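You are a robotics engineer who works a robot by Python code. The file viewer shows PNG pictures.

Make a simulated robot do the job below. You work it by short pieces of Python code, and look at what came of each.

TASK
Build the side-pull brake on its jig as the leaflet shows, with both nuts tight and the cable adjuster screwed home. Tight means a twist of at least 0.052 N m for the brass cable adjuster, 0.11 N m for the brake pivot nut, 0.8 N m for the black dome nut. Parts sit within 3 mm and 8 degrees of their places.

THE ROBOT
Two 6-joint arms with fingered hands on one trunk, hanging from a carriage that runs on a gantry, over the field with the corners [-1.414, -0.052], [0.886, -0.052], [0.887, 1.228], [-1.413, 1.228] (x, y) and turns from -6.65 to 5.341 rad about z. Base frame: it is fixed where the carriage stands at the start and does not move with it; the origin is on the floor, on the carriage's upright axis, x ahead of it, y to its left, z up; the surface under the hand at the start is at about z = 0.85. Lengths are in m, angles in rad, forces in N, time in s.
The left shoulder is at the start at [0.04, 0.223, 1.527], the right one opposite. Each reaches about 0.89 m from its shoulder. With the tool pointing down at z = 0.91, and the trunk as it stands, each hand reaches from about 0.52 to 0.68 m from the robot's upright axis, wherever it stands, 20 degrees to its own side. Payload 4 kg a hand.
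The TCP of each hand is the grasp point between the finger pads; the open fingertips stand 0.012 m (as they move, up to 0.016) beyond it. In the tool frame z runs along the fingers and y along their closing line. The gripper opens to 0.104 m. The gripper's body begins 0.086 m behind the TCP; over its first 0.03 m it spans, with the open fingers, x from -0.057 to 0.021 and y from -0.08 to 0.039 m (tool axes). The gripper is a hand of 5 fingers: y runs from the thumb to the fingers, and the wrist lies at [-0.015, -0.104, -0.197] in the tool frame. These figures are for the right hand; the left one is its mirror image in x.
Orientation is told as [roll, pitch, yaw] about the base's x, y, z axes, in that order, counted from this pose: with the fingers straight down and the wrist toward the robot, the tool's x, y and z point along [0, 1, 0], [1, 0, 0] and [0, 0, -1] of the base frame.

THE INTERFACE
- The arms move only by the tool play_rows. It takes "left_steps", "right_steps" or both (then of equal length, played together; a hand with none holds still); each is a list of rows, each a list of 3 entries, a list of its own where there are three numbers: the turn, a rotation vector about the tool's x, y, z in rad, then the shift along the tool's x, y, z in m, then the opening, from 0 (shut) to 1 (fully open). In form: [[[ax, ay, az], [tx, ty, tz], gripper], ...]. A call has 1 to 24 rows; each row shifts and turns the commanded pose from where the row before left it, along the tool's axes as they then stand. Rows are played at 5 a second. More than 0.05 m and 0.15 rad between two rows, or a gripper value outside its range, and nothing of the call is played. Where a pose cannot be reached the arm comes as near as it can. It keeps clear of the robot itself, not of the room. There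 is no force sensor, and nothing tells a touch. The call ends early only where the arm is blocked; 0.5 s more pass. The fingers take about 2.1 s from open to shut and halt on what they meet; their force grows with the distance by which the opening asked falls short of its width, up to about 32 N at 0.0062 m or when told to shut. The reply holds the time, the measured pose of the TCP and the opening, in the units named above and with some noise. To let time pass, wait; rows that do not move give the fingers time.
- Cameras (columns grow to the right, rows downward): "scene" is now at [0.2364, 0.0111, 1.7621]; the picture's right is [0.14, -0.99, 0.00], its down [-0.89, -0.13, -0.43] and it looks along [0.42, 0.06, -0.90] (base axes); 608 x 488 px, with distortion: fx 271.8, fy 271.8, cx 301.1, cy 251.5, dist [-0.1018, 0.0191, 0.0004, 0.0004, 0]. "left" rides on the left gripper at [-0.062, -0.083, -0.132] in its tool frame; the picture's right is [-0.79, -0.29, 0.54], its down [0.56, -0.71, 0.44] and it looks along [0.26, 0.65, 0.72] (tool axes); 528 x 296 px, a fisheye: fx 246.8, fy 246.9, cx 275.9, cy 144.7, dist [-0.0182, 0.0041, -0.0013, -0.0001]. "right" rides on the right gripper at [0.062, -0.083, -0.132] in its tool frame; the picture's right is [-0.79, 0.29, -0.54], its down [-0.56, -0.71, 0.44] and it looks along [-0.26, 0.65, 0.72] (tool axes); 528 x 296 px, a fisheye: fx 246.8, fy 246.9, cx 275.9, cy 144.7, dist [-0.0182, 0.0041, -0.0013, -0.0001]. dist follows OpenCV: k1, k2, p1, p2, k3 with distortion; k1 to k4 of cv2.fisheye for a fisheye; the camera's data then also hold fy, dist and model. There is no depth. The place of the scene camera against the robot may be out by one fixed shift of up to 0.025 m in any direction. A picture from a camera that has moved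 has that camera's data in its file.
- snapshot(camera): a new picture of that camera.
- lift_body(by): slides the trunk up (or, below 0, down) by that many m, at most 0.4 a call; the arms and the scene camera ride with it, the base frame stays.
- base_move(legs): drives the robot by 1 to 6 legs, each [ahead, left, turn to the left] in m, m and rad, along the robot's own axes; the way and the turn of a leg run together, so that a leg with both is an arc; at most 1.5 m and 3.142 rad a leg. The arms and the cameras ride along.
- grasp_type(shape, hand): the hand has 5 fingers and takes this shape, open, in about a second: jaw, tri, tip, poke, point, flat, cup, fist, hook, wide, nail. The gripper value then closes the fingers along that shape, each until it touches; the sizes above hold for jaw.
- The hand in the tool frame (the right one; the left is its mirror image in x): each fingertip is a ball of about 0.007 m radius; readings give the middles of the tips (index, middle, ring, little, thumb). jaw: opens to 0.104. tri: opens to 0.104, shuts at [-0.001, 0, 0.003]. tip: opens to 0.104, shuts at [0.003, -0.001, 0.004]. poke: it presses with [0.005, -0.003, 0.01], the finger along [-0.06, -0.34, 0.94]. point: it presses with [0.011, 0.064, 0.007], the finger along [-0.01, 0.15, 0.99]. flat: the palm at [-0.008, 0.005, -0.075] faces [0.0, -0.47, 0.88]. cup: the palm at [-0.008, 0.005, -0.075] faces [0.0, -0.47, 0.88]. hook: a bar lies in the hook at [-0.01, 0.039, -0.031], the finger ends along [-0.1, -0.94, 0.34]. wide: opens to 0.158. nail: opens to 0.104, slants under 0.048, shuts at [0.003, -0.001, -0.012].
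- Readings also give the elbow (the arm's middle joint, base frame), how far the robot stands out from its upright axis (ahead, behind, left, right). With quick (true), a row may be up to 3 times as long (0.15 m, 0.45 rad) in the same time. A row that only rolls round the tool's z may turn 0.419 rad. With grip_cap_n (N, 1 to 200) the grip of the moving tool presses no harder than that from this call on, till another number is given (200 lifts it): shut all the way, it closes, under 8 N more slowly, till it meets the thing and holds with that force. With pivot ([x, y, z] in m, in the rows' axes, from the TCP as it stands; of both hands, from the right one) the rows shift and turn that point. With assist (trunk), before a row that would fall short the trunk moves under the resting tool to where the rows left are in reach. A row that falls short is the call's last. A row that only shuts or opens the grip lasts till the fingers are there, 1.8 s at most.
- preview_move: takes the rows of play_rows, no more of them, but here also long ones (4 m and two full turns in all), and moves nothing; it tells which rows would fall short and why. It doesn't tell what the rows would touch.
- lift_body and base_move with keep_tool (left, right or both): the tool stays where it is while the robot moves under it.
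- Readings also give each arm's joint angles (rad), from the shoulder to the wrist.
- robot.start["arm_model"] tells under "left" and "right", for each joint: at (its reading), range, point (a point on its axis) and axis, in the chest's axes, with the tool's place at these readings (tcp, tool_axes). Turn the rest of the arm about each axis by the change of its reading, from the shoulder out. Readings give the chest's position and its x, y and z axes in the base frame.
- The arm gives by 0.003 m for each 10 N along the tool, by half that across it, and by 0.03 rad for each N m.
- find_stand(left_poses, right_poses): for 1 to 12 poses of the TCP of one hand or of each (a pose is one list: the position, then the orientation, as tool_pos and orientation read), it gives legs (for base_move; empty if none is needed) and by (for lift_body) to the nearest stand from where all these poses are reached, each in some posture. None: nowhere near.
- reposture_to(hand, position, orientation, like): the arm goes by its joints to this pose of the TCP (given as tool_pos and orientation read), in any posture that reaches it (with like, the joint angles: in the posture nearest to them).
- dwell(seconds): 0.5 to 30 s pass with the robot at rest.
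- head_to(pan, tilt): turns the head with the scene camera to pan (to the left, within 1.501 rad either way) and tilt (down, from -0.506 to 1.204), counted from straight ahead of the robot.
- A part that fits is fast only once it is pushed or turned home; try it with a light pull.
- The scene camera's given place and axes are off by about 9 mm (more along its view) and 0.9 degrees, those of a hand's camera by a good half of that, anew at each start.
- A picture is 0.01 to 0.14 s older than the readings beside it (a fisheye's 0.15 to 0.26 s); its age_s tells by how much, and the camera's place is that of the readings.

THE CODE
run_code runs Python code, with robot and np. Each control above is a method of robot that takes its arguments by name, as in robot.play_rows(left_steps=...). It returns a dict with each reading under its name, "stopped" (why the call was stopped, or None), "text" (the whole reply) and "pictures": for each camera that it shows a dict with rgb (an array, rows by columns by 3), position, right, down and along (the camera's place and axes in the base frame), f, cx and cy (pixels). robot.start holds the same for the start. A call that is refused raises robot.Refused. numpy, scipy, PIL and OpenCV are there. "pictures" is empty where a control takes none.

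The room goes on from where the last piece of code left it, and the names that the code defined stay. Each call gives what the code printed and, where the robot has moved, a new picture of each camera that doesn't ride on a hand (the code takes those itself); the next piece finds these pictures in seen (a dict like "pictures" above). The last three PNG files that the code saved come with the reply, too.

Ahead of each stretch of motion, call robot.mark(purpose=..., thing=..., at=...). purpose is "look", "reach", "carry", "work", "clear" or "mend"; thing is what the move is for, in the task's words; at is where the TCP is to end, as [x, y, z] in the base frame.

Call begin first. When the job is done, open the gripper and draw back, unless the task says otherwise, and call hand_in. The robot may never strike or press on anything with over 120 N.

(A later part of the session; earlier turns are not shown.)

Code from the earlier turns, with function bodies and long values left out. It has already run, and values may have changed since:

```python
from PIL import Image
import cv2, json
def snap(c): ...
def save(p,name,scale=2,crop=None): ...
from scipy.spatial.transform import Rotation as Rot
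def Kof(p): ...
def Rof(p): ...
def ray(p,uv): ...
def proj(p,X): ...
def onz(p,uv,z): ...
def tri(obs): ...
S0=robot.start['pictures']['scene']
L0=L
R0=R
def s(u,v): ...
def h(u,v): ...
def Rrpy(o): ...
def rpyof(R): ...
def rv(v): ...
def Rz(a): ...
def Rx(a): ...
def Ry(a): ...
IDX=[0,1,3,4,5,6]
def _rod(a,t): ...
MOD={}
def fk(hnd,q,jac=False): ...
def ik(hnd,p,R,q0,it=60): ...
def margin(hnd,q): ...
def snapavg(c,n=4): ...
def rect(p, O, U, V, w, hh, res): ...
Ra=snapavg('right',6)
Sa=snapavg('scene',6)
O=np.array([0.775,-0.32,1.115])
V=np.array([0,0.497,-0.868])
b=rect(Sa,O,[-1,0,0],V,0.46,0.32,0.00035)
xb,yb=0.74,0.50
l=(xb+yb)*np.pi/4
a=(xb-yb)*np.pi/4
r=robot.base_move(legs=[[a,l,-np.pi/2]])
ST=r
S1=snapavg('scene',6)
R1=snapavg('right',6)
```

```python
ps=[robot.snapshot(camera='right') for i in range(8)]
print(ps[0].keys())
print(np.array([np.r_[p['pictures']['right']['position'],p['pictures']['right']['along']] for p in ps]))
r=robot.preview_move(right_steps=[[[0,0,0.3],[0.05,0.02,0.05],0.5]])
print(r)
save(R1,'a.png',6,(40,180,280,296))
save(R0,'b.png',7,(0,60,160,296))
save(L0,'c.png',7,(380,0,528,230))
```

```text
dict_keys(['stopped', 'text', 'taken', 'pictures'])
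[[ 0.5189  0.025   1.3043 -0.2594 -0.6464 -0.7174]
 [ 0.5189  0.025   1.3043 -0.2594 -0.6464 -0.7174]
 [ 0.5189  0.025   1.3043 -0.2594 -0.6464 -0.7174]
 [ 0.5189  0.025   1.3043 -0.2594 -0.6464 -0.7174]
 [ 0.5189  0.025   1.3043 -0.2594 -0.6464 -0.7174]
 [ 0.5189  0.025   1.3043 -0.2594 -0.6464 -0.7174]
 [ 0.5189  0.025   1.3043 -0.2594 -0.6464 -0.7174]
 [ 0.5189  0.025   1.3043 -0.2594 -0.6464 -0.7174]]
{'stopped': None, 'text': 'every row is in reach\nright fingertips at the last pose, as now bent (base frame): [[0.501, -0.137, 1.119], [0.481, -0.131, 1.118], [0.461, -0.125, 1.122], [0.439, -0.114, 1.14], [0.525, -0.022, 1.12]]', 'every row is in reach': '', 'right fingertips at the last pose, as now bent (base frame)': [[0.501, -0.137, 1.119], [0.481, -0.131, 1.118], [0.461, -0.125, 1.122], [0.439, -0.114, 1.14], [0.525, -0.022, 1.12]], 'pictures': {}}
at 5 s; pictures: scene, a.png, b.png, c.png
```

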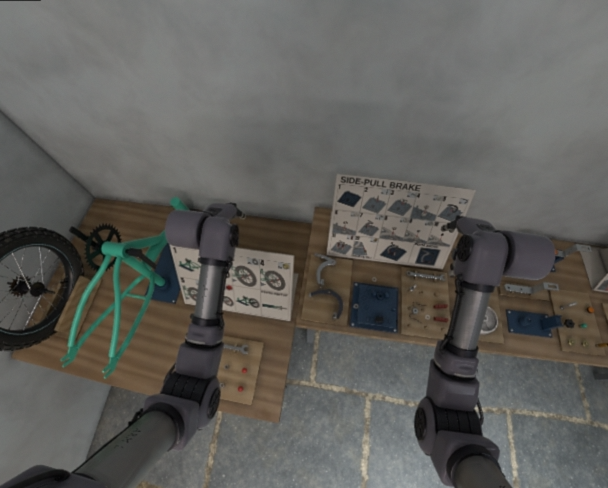

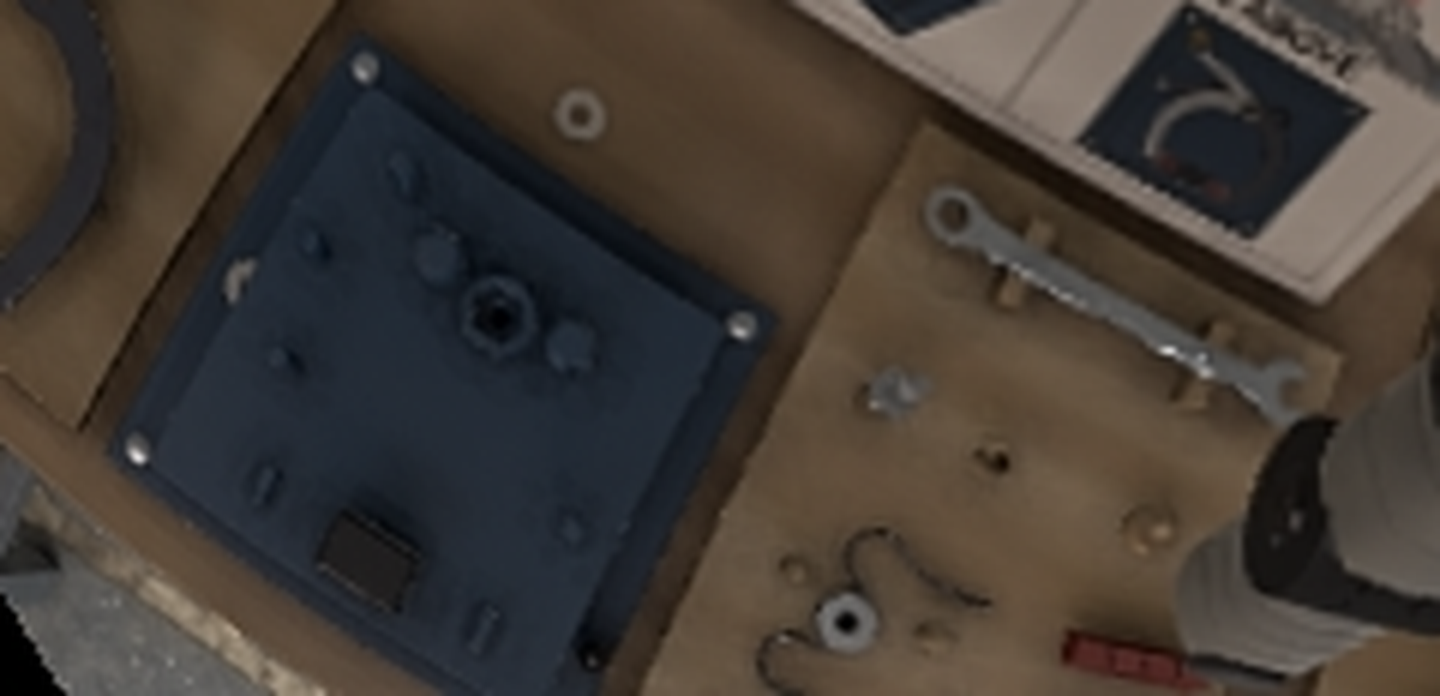

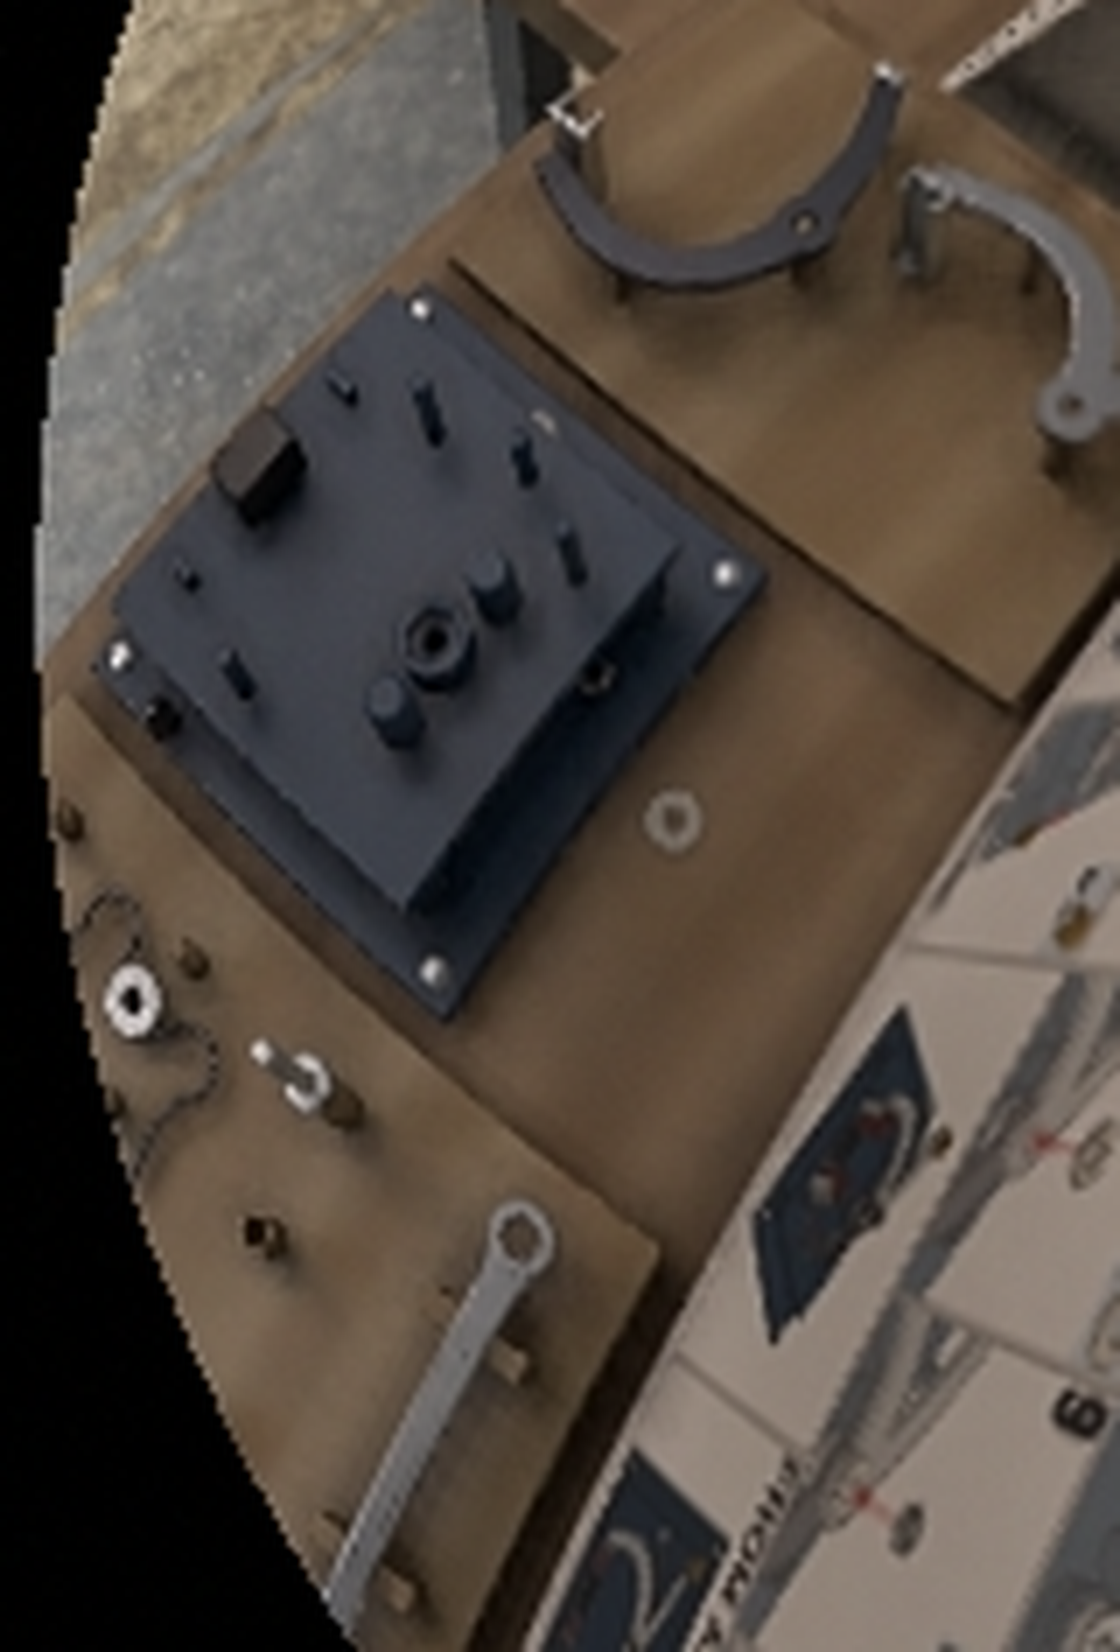

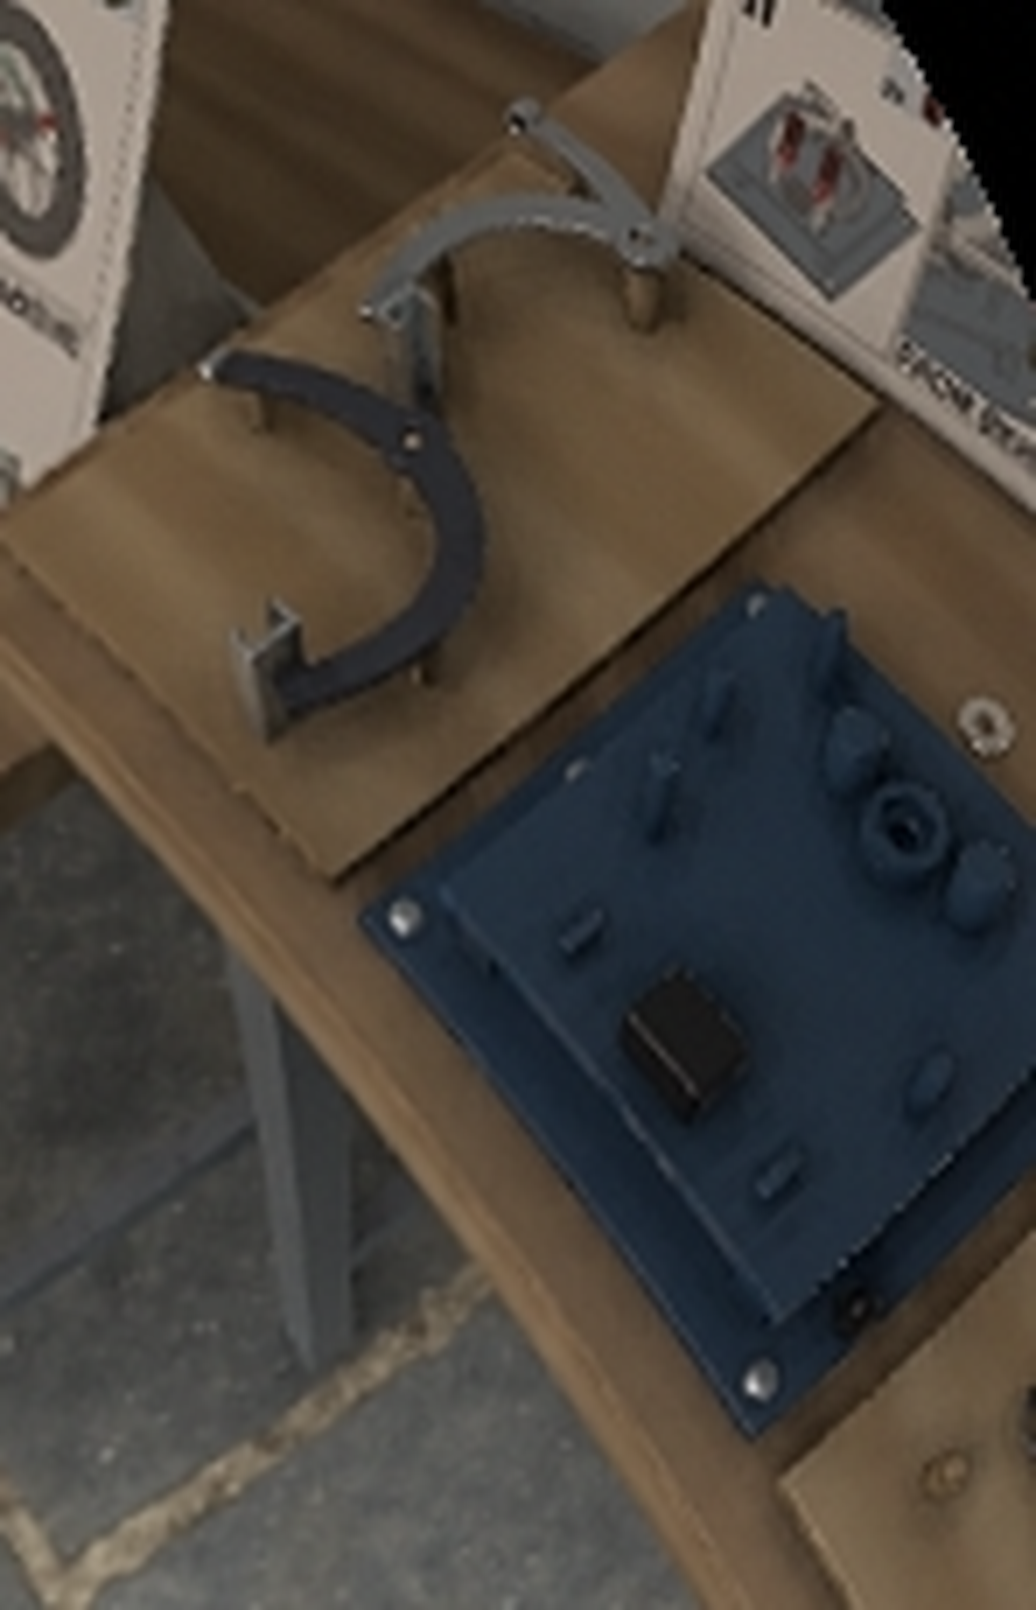

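```python
YAW0=-np.pi/2
def Rt(yaw=0,tilt=0,side=0):
    # tool down; yaw counted from the robot's heading; tilt>0: fingers lean along tool +y ; side>0: lean along tool +x
    return Rrpy([0,0,YAW0+yaw])@Rx(-tilt)@Ry(side)
CMD={h_:[np.array(ST[h_+'_tool_pos']),Rt(0)@np.eye(3),1.0] for h_ in('left','right')}
CMD['right'][0]=np.array([0.7391,0.4991,1.5273])+Rz(-1.572)@MOD['right']['tcp'];CMD['right'][1]=Rrpy([0,0,-1.572])
CMD['left'][0]=np.array([0.7391,0.4991,1.5273])+Rz(-1.572)@MOD['left']['tcp'];CMD['left'][1]=Rrpy([0,0,-1.572])
print(CMD['right'][0],CMD['left'][0])
LOG=[]
def chest():
    return np.array(ST['chest position']),np.array(ST['chest axes']).T
def qnow(hnd): return np.array(ST[hnd+'_joint angles'])[IDX]
def path(start,wps,vmax=0.04,wmax=0.13,ease=True):
    # wps: list of (p,R,g[,vmax]); returns poses, one per row
    out=[];p0,R0_,g0=start
    for w in wps:
        p1=p0 if w[0] is None else np.array(w[0],float);R1_=R0_ if w[1] is None else w[1];g1=g0 if w[2] is None else w[2]
        v=w[3] if len(w)>3 else vmax
        a=Rot.from_matrix(R0_.T@R1_).as_rotvec()
        n=max(1,int(np.ceil(max(np.linalg.norm(p1-p0)/v,np.linalg.norm(a)/wmax)-1e-6)))
        for i in range(1,n+1):
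            t=i/n;out.append((p0+(p1-p0)*t,R0_@rv(a*t),g0+(g1-g0)*t))
        p0,R0_,g0=p1,R1_,g1
    return out
def torows(start,poses):
    rows=[];p,R,g=start
    for p1,R1_,g1 in poses:
        rows.append([Rot.from_matrix(R.T@R1_).as_rotvec().tolist(),(R.T@(p1-p)).tolist(),float(np.clip(g1,0,1))]);p,R=p1,R1_
    return rows
def check(hnd,poses,q=None,ch=None,verbose=True):
    c,C=ch if ch is not None else chest();q=qnow(hnd) if q is None else q;worst=0;mm=9;jump=0
    for p,R,g in poses:
        q1,e=ik(hnd,C.T@(p-c),C.T@R,q);worst=max(worst,e);mm=min(mm,margin(hnd,q1));jump=max(jump,np.abs(q1-q).max());q=q1
    if verbose:print('check',hnd,'n',len(poses),'err %.4f margin %.2f jump %.2f'%(worst,mm,jump),'q',q.round(2))
    return worst,mm,jump,q
def meas(hnd,r=None):
    r=r or ST;return np.array(r[hnd+'_tool_pos']),Rrpy(r[hnd+'_orientation'])
def report(hs=('right',)):
    for hnd in hs:
        p,R=meas(hnd);c=CMD[hnd]
        print(hnd,'t',ST['time_s'],'cmd',c[0],'meas-cmd mm',((p-c[0])*1000).round(1),'rot mrad',(Rot.from_matrix(R@c[1].T).as_rotvec()*1000).round(0),'w',ST[hnd+'_width'],'chest z',ST['chest position'][2],'stopped',ST['stopped'])
def play(right=None,left=None,quiet=False,**kw):
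    global ST
    P={k:v for k,v in(('right',right),('left',left)) if v}
    n=max(len(v) for v in P.values())
    for k in P:P[k]=list(P[k])+[P[k][-1]]*(n-len(P[k]))
    for i in range(0,n,24):
        args={k+'_steps':torows(CMD[k],v[i:i+24]) for k,v in P.items()}
        ST=robot.play_rows(**args,**kw)
        for k,v in P.items():
            CMD[k]=list(v[i:i+24][-1]);LOG.append((k,CMD[k][0].copy(),CMD[k][1].copy(),ST))
        extra=[l_ for l_ in ST['text'].split('\n') if not l_.startswith(('time_s','left_','right_','trunk travel','robot x','stands out','chest ','head pan'))]
        if extra:print('NOTE',extra)
        if ST['stopped'] or any('short' in e_ for e_ in extra):
            print('STOPPED',ST['stopped']);break
    if not quiet:report(P.keys())
    return ST
def go(hnd,wps,vmax=0.04,wmax=0.13,**kw):
    poses=path(CMD[hnd],wps,vmax,wmax);w=check(hnd,poses,verbose=False)
    if w[0]>0.002 and not kw.pop('force',False):
        print('unreachable?',w);return None
    kw.pop('force',None)
    return play(**{hnd:poses},**kw)
for P_,R_ in (([0.56,-0.12,0.99],Rt(0)),([0.56,-0.12,0.99],Rt(0,0.25)),([0.58,-0.13,0.98],Rt(0.2,0.3)),([0.465,-0.06,0.9],Rt(0)),([0.565,-0.09,0.86],Rt(0)),([0.30,0.0,0.86],Rt(0)),([0.36,-0.13,0.87],Rt(0))):
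    for dz in (0,-0.1):
        c,C=chest();check('right',path(CMD['right'],[(P_,R_,1)]),ch=(c+[0,0,dz],C))
```

```text
[ 0.4585 -0.058   1.1722] [ 1.0096 -0.0618  1.0993]
check right n 6 err 0.0000 margin 0.22 jump 0.17 q [ 0.42 -0.18  1.1  -0.23 -0.87  0.11]
check right n 6 err 0.0000 margin 0.18 jump 0.18 q [ 0.43 -0.22  1.4  -0.23 -1.19  0.04]
check right n 6 err 0.0000 margin 0.21 jump 0.18 q [ 0.28 -0.19  1.19 -0.28 -0.58  0.13]
check right n 6 err 0.0000 margin 0.16 jump 0.17 q [ 0.28 -0.24  1.52 -0.25 -0.9   0.01]
check right n 6 err 0.0000 margin 0.24 jump 0.18 q [ 0.31 -0.16  1.15  0.06 -0.54 -0.27]
check right n 6 err 0.0000 margin 0.20 jump 0.17 q [ 0.29 -0.2   1.49 -0.   -0.86 -0.24]
check right n 7 err 0.0000 margin 0.40 jump 0.19 q [ 0.28  0.    1.04  0.01 -0.67 -0.01]
check right n 7 err 0.0000 margin 0.28 jump 0.18 q [ 0.22  0.    1.45  0.01 -1.02 -0.  ]
check right n 9 err 0.0000 margin 0.25 jump 0.39 q [ 0.52 -0.15  0.42 -0.46 -0.32  0.42]
check right n 9 err 0.0000 margin 0.21 jump 0.18 q [ 0.33 -0.19  1.12 -0.25 -0.82  0.11]
check right n 9 err 0.0000 margin 0.49 jump 0.21 q [ 0.24  0.31  0.91  0.57 -0.55 -0.37]
check right n 9 err 0.0000 margin 0.27 jump 0.19 q [ 0.08  0.4   1.39  0.46 -0.85 -0.09]
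check right n 9 err 0.0324 margin 0.38 jump 0.44 q [ 0.63  0.15  0.42  0.25 -0.42 -0.21]
check right n 9 err 0.0000 margin 0.28 jump 0.22 q [ 0.53  0.19  0.88  0.27 -0.78 -0.18]
at 5 s; pictures: none, as the robot has not moved
```

```python
robot.mark(purpose='look',thing='leaflet and jig',at=[0.575,-0.135,0.965])
ST=robot.grasp_type(shape='tip',hand='right')
print(ST['right_fingertips'],ST['right_width'])
go('right',[([0.575,-0.135,0.965],Rt(0,0.22),0.25)])
print(ST['right_fingertips'])
R2=snapavg('right',6)
save(R2,'r.png',2.5)
Image.fromarray(rect(R2,O,[-1,0,0],V,0.46,0.32,0.0003)).save('b.png')
print({k:v for k,v in R2.items() if k!='rgb'})
```

```text
[[0.0106, 0.0569, 0.0038], [-0.0101, -0.0041, -0.043], [-0.0267, -0.0067, -0.0498], [-0.0425, -0.01, -0.0555], [0.0005, -0.059, 0.002]] 0.0989
NOTE ["right joints allow a turn about the tool's z of: [0.0, -1.396]"]
right t 8.0 cmd [ 0.575 -0.135  0.965] meas-cmd mm [ 0.4  1.1 -0.1] rot mrad [ 4. -1.  0.] w 0.0304 chest z 1.527 stopped None
[[0.0069, 0.0179, 0.0036], [-0.0101, -0.0039, -0.047], [-0.0259, -0.0085, -0.0552], [-0.0425, -0.0098, -0.0626], [0.0008, -0.0237, 0.0036]]
{'position': array([ 0.6356, -0.0257,  1.0771]), 'right': array([-0.7883, -0.1647,  0.5928]), 'down': array([-0.5583,  0.5964, -0.5767]), 'along': array([-0.2586, -0.7856, -0.5622]), 'f': 246.8, 'cx': 275.9, 'cy': 144.7, 'fy': 246.9, 'dist': array([-0.0182,  0.0041, -0.0013, -0.0001]), 'model': 'fisheye', 'age_s': 0.203}
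at 8 s; pictures: scene, r.png, b.png
```

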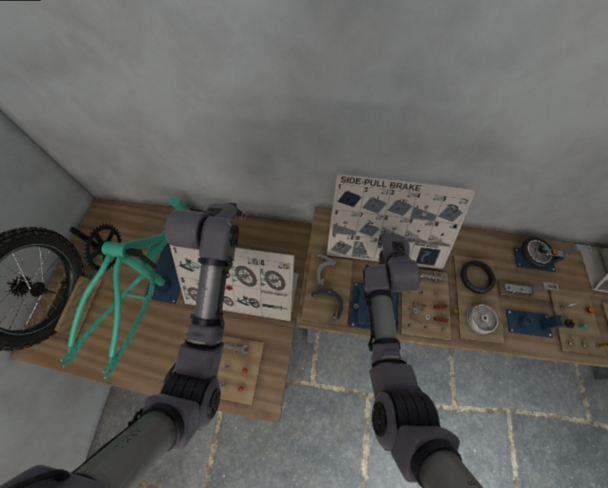

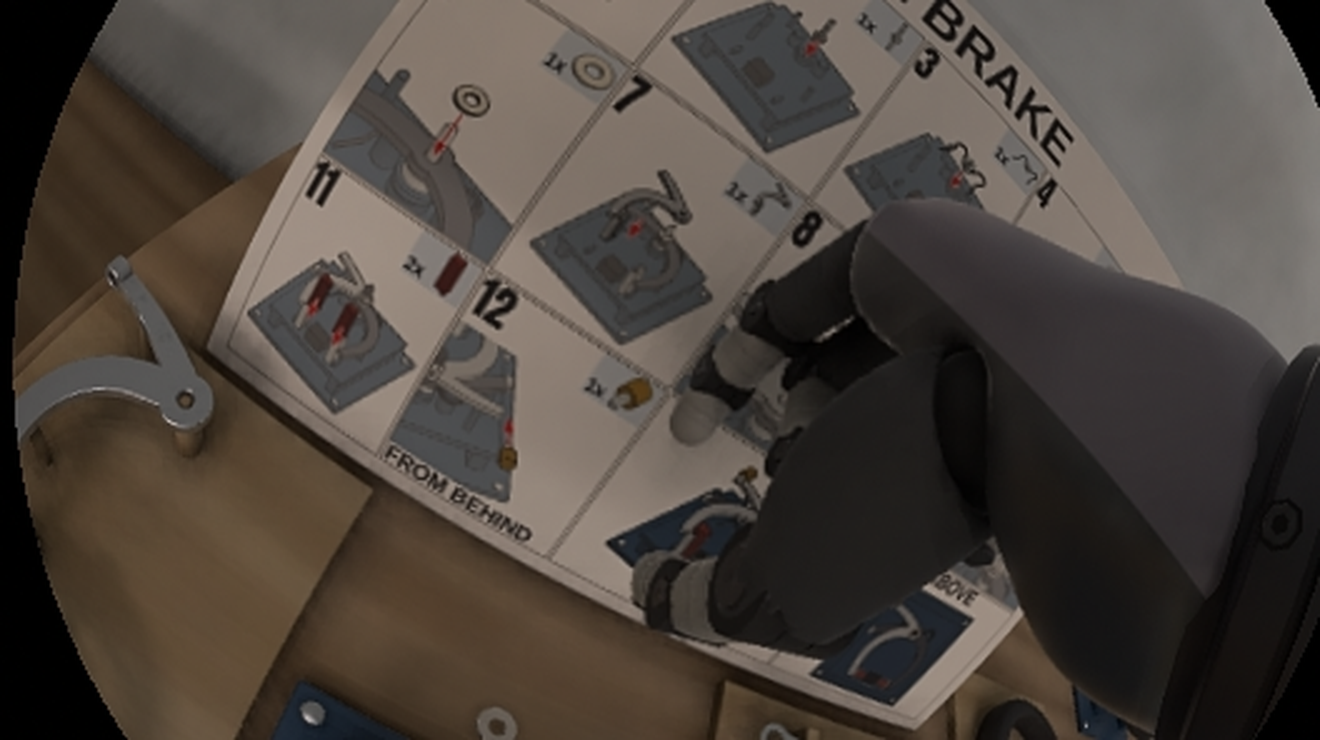

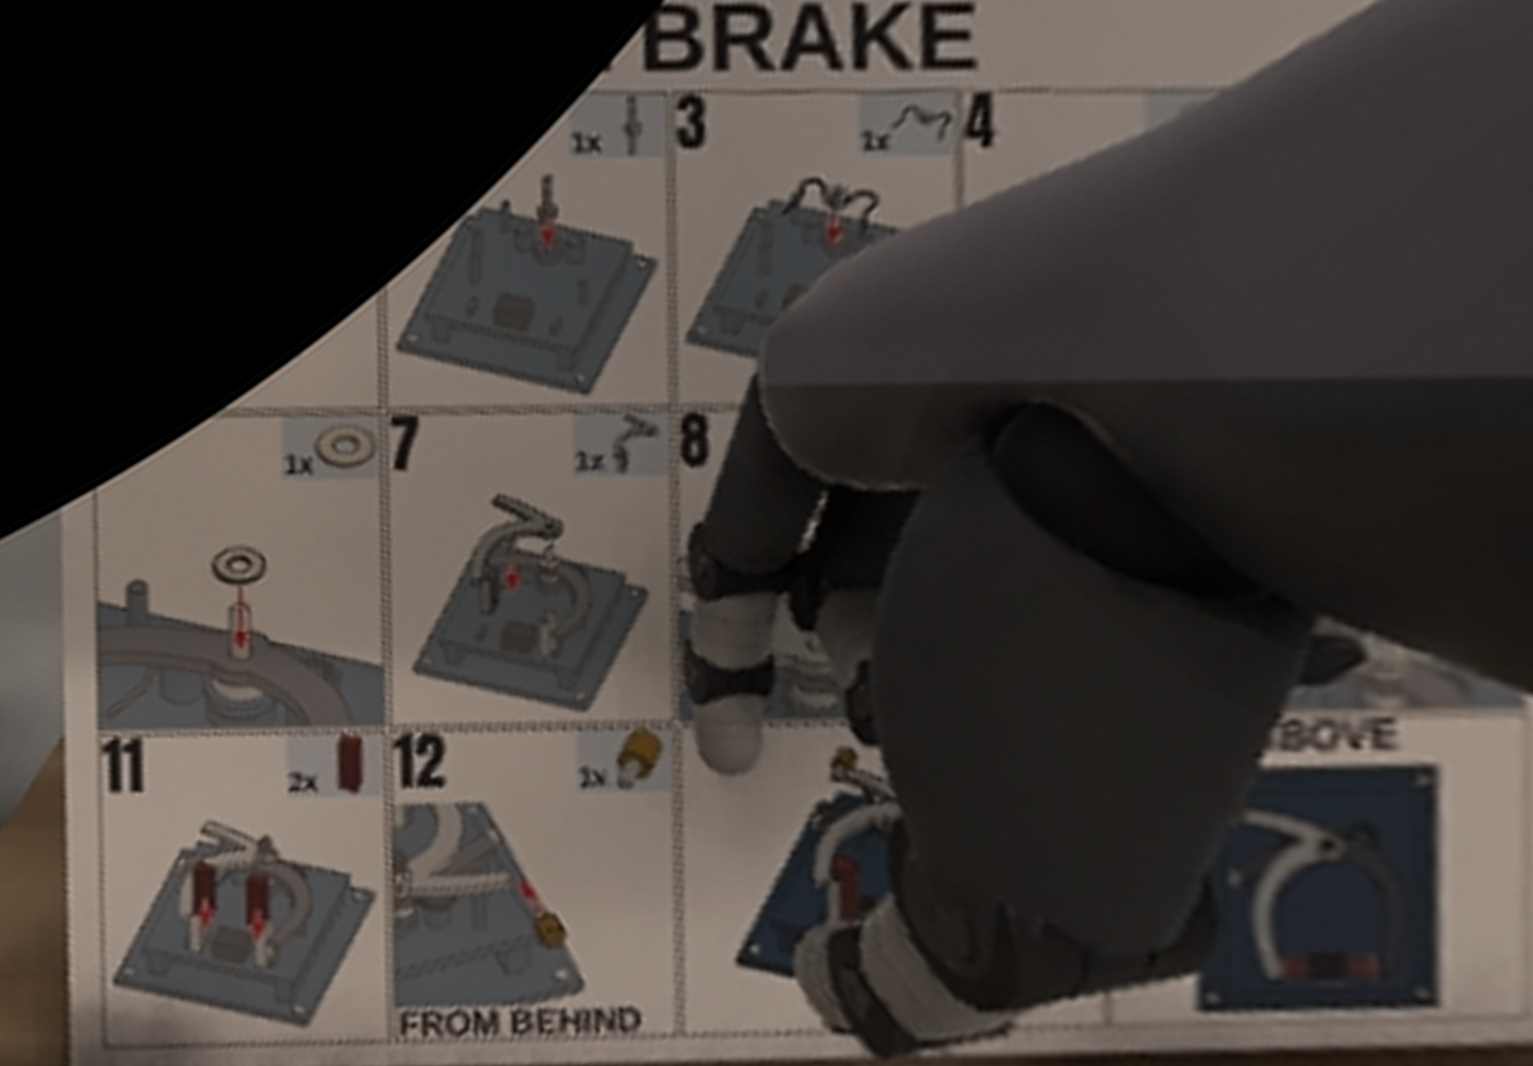

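```python
def panel(p,u0,v0,w,hh,name,res=0.00012,gain=1.5):
    a=rect(p,O+u0*np.array([-1,0,0])+v0*V,[-1,0,0],V,w,hh,res)
    Image.fromarray(np.clip(a*gain,0,255).astype(np.uint8)).save(name)
panel(R2,0.025,0.215,0.18,0.1,'a.png')
panel(R2,0.025,0.12,0.18,0.1,'b.png')
panel(R2,0.11,0.025,0.18,0.1,'c.png')
```

```text
at 8 s; pictures: a.png, b.png, c.png
```

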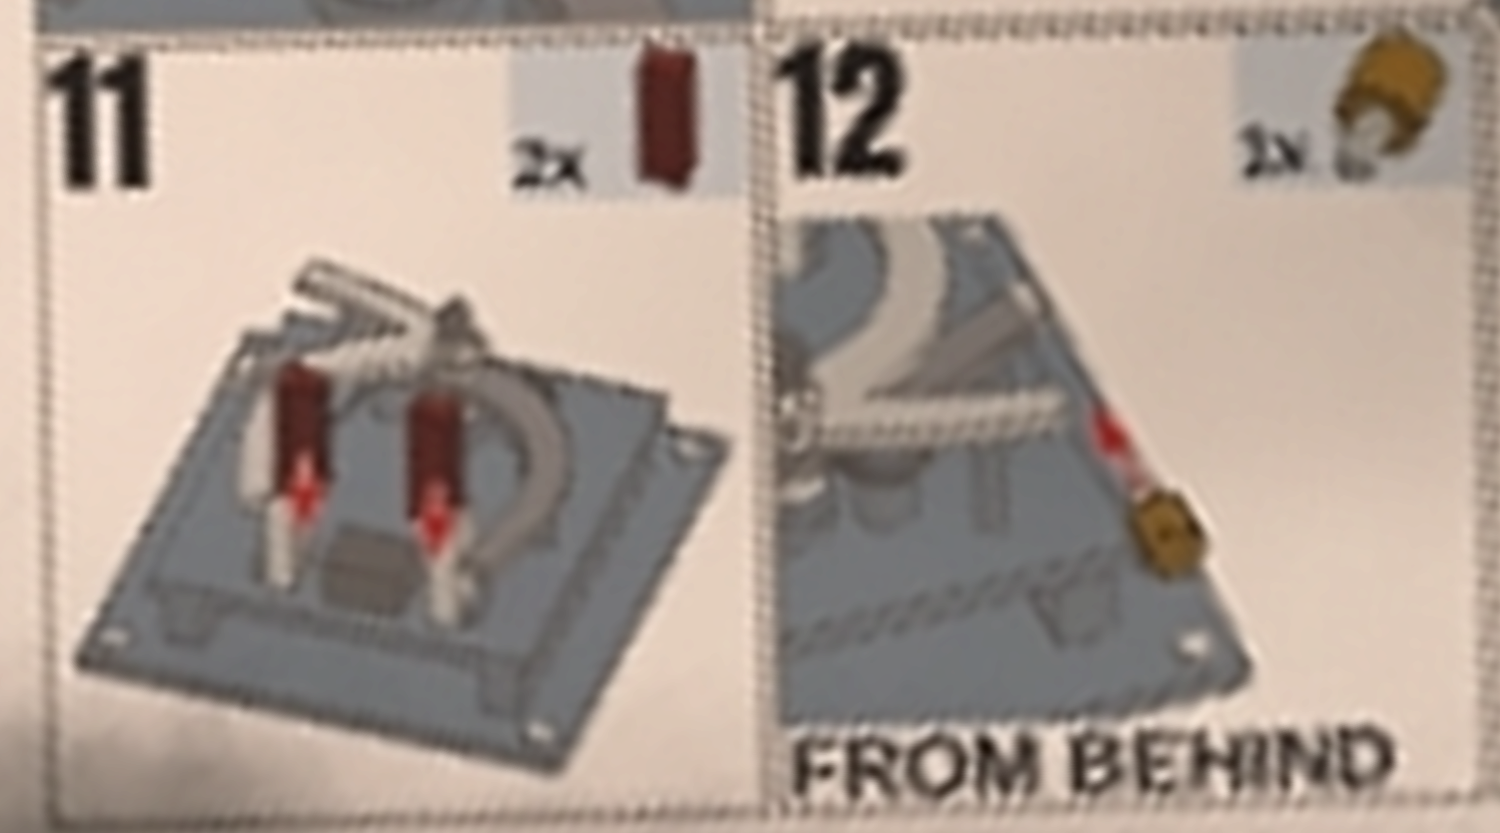

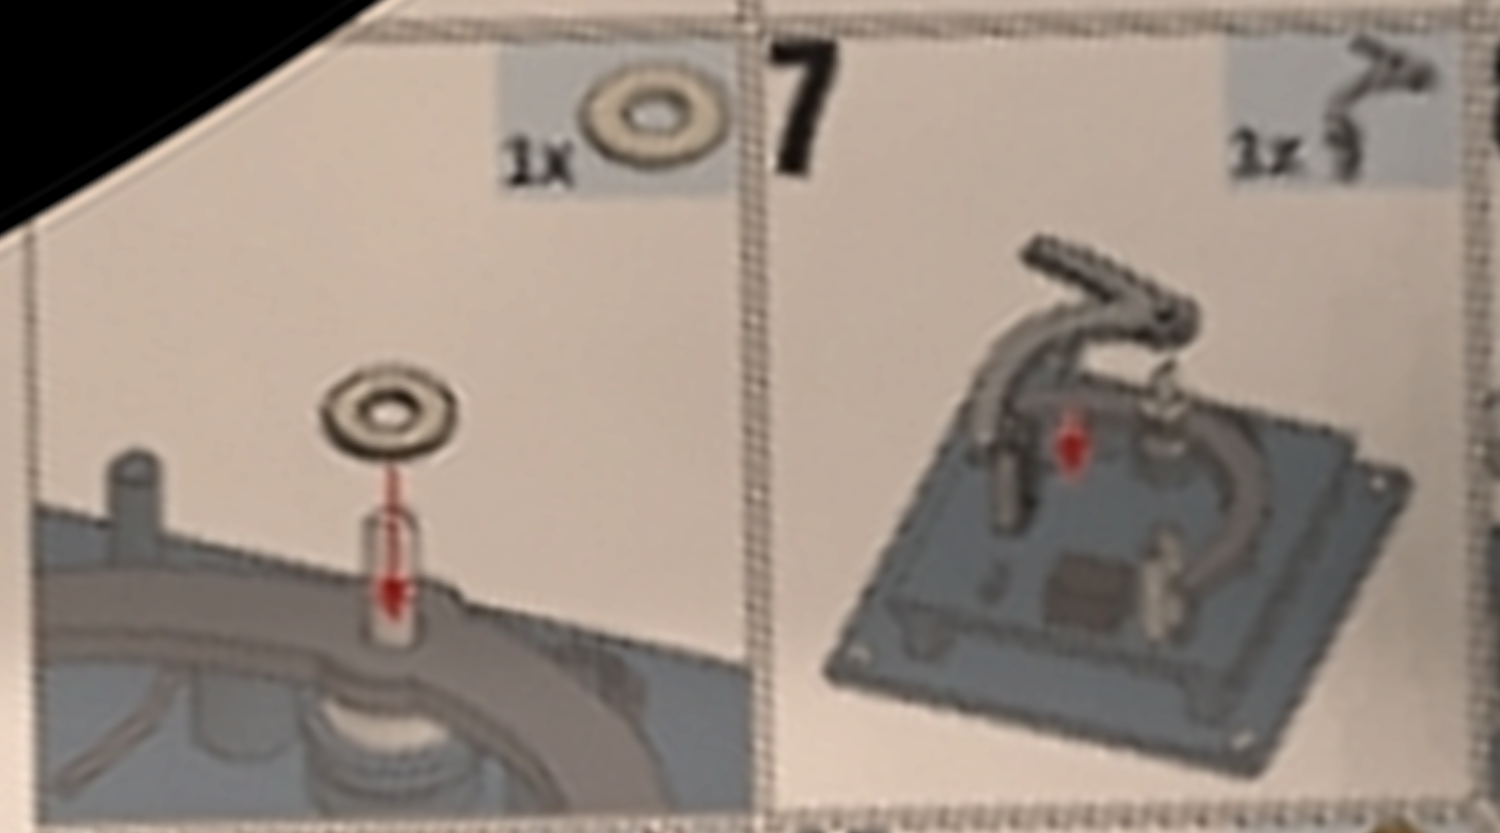

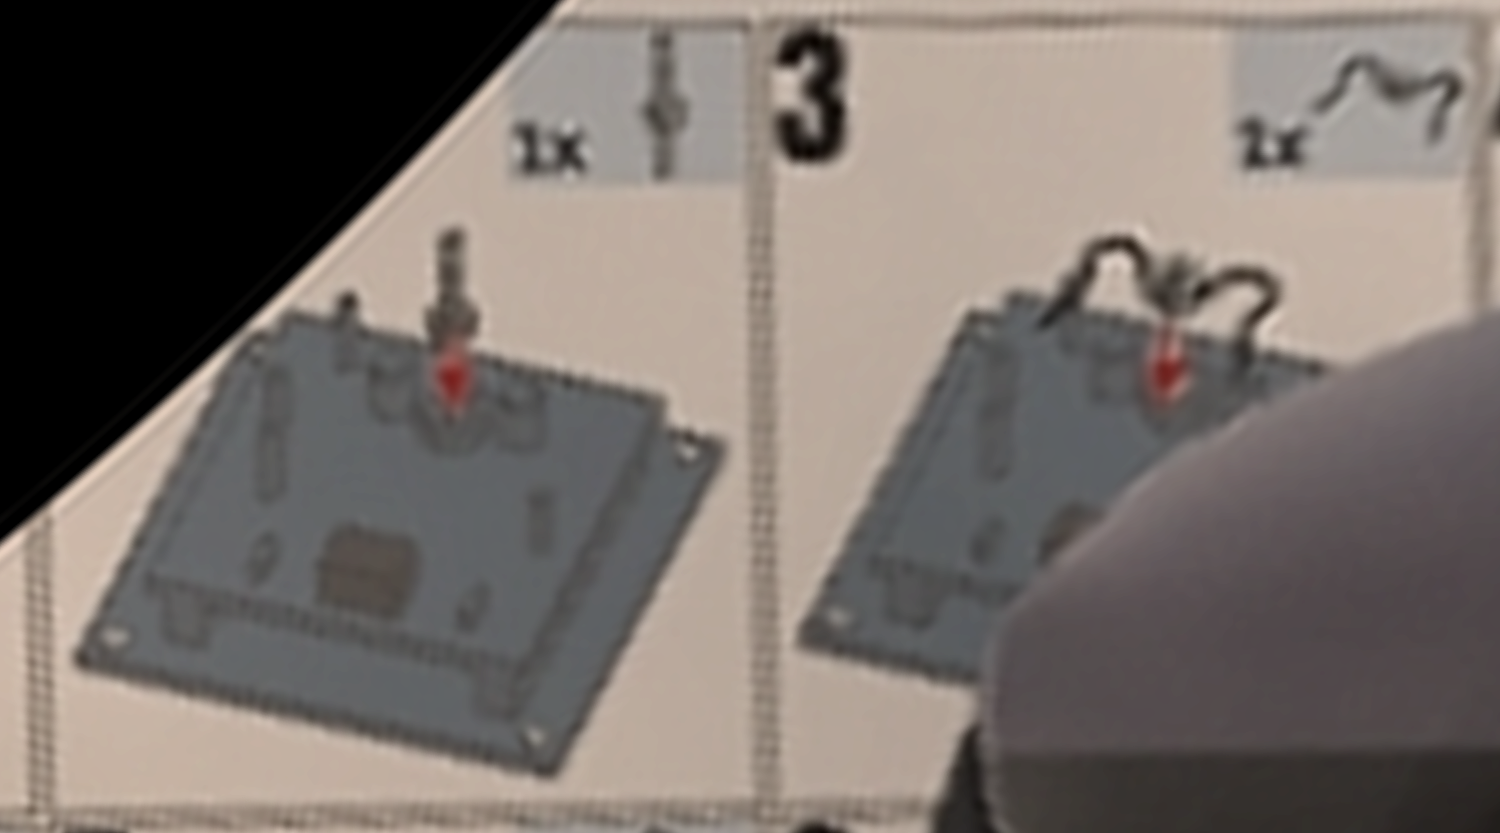

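```python
robot.mark(purpose='look',thing='leaflet',at=[0.425,-0.125,0.935])
go('right',[([0.425,-0.125,0.935],Rt(0,0.22),0.25)])
R3=snapavg('right',6)
save(R3,'r.png',2.5)
panel(R3,0.2,0.21,0.25,0.11,'a.png',0.00015)
panel(R3,0.11,0.025,0.33,0.2,'b.png',0.0002)
```

```text
NOTE ["right joints allow a turn about the tool's z of: [0.0, -0.873]"]
right t 9.3 cmd [ 0.425 -0.125  0.935] meas-cmd mm [ 0.  -0.7  0.5] rot mrad [ 3. -3. -2.] w 0.0237 chest z 1.5262 stopped None
at 9 s; pictures: scene, r.png, a.png, b.png
```

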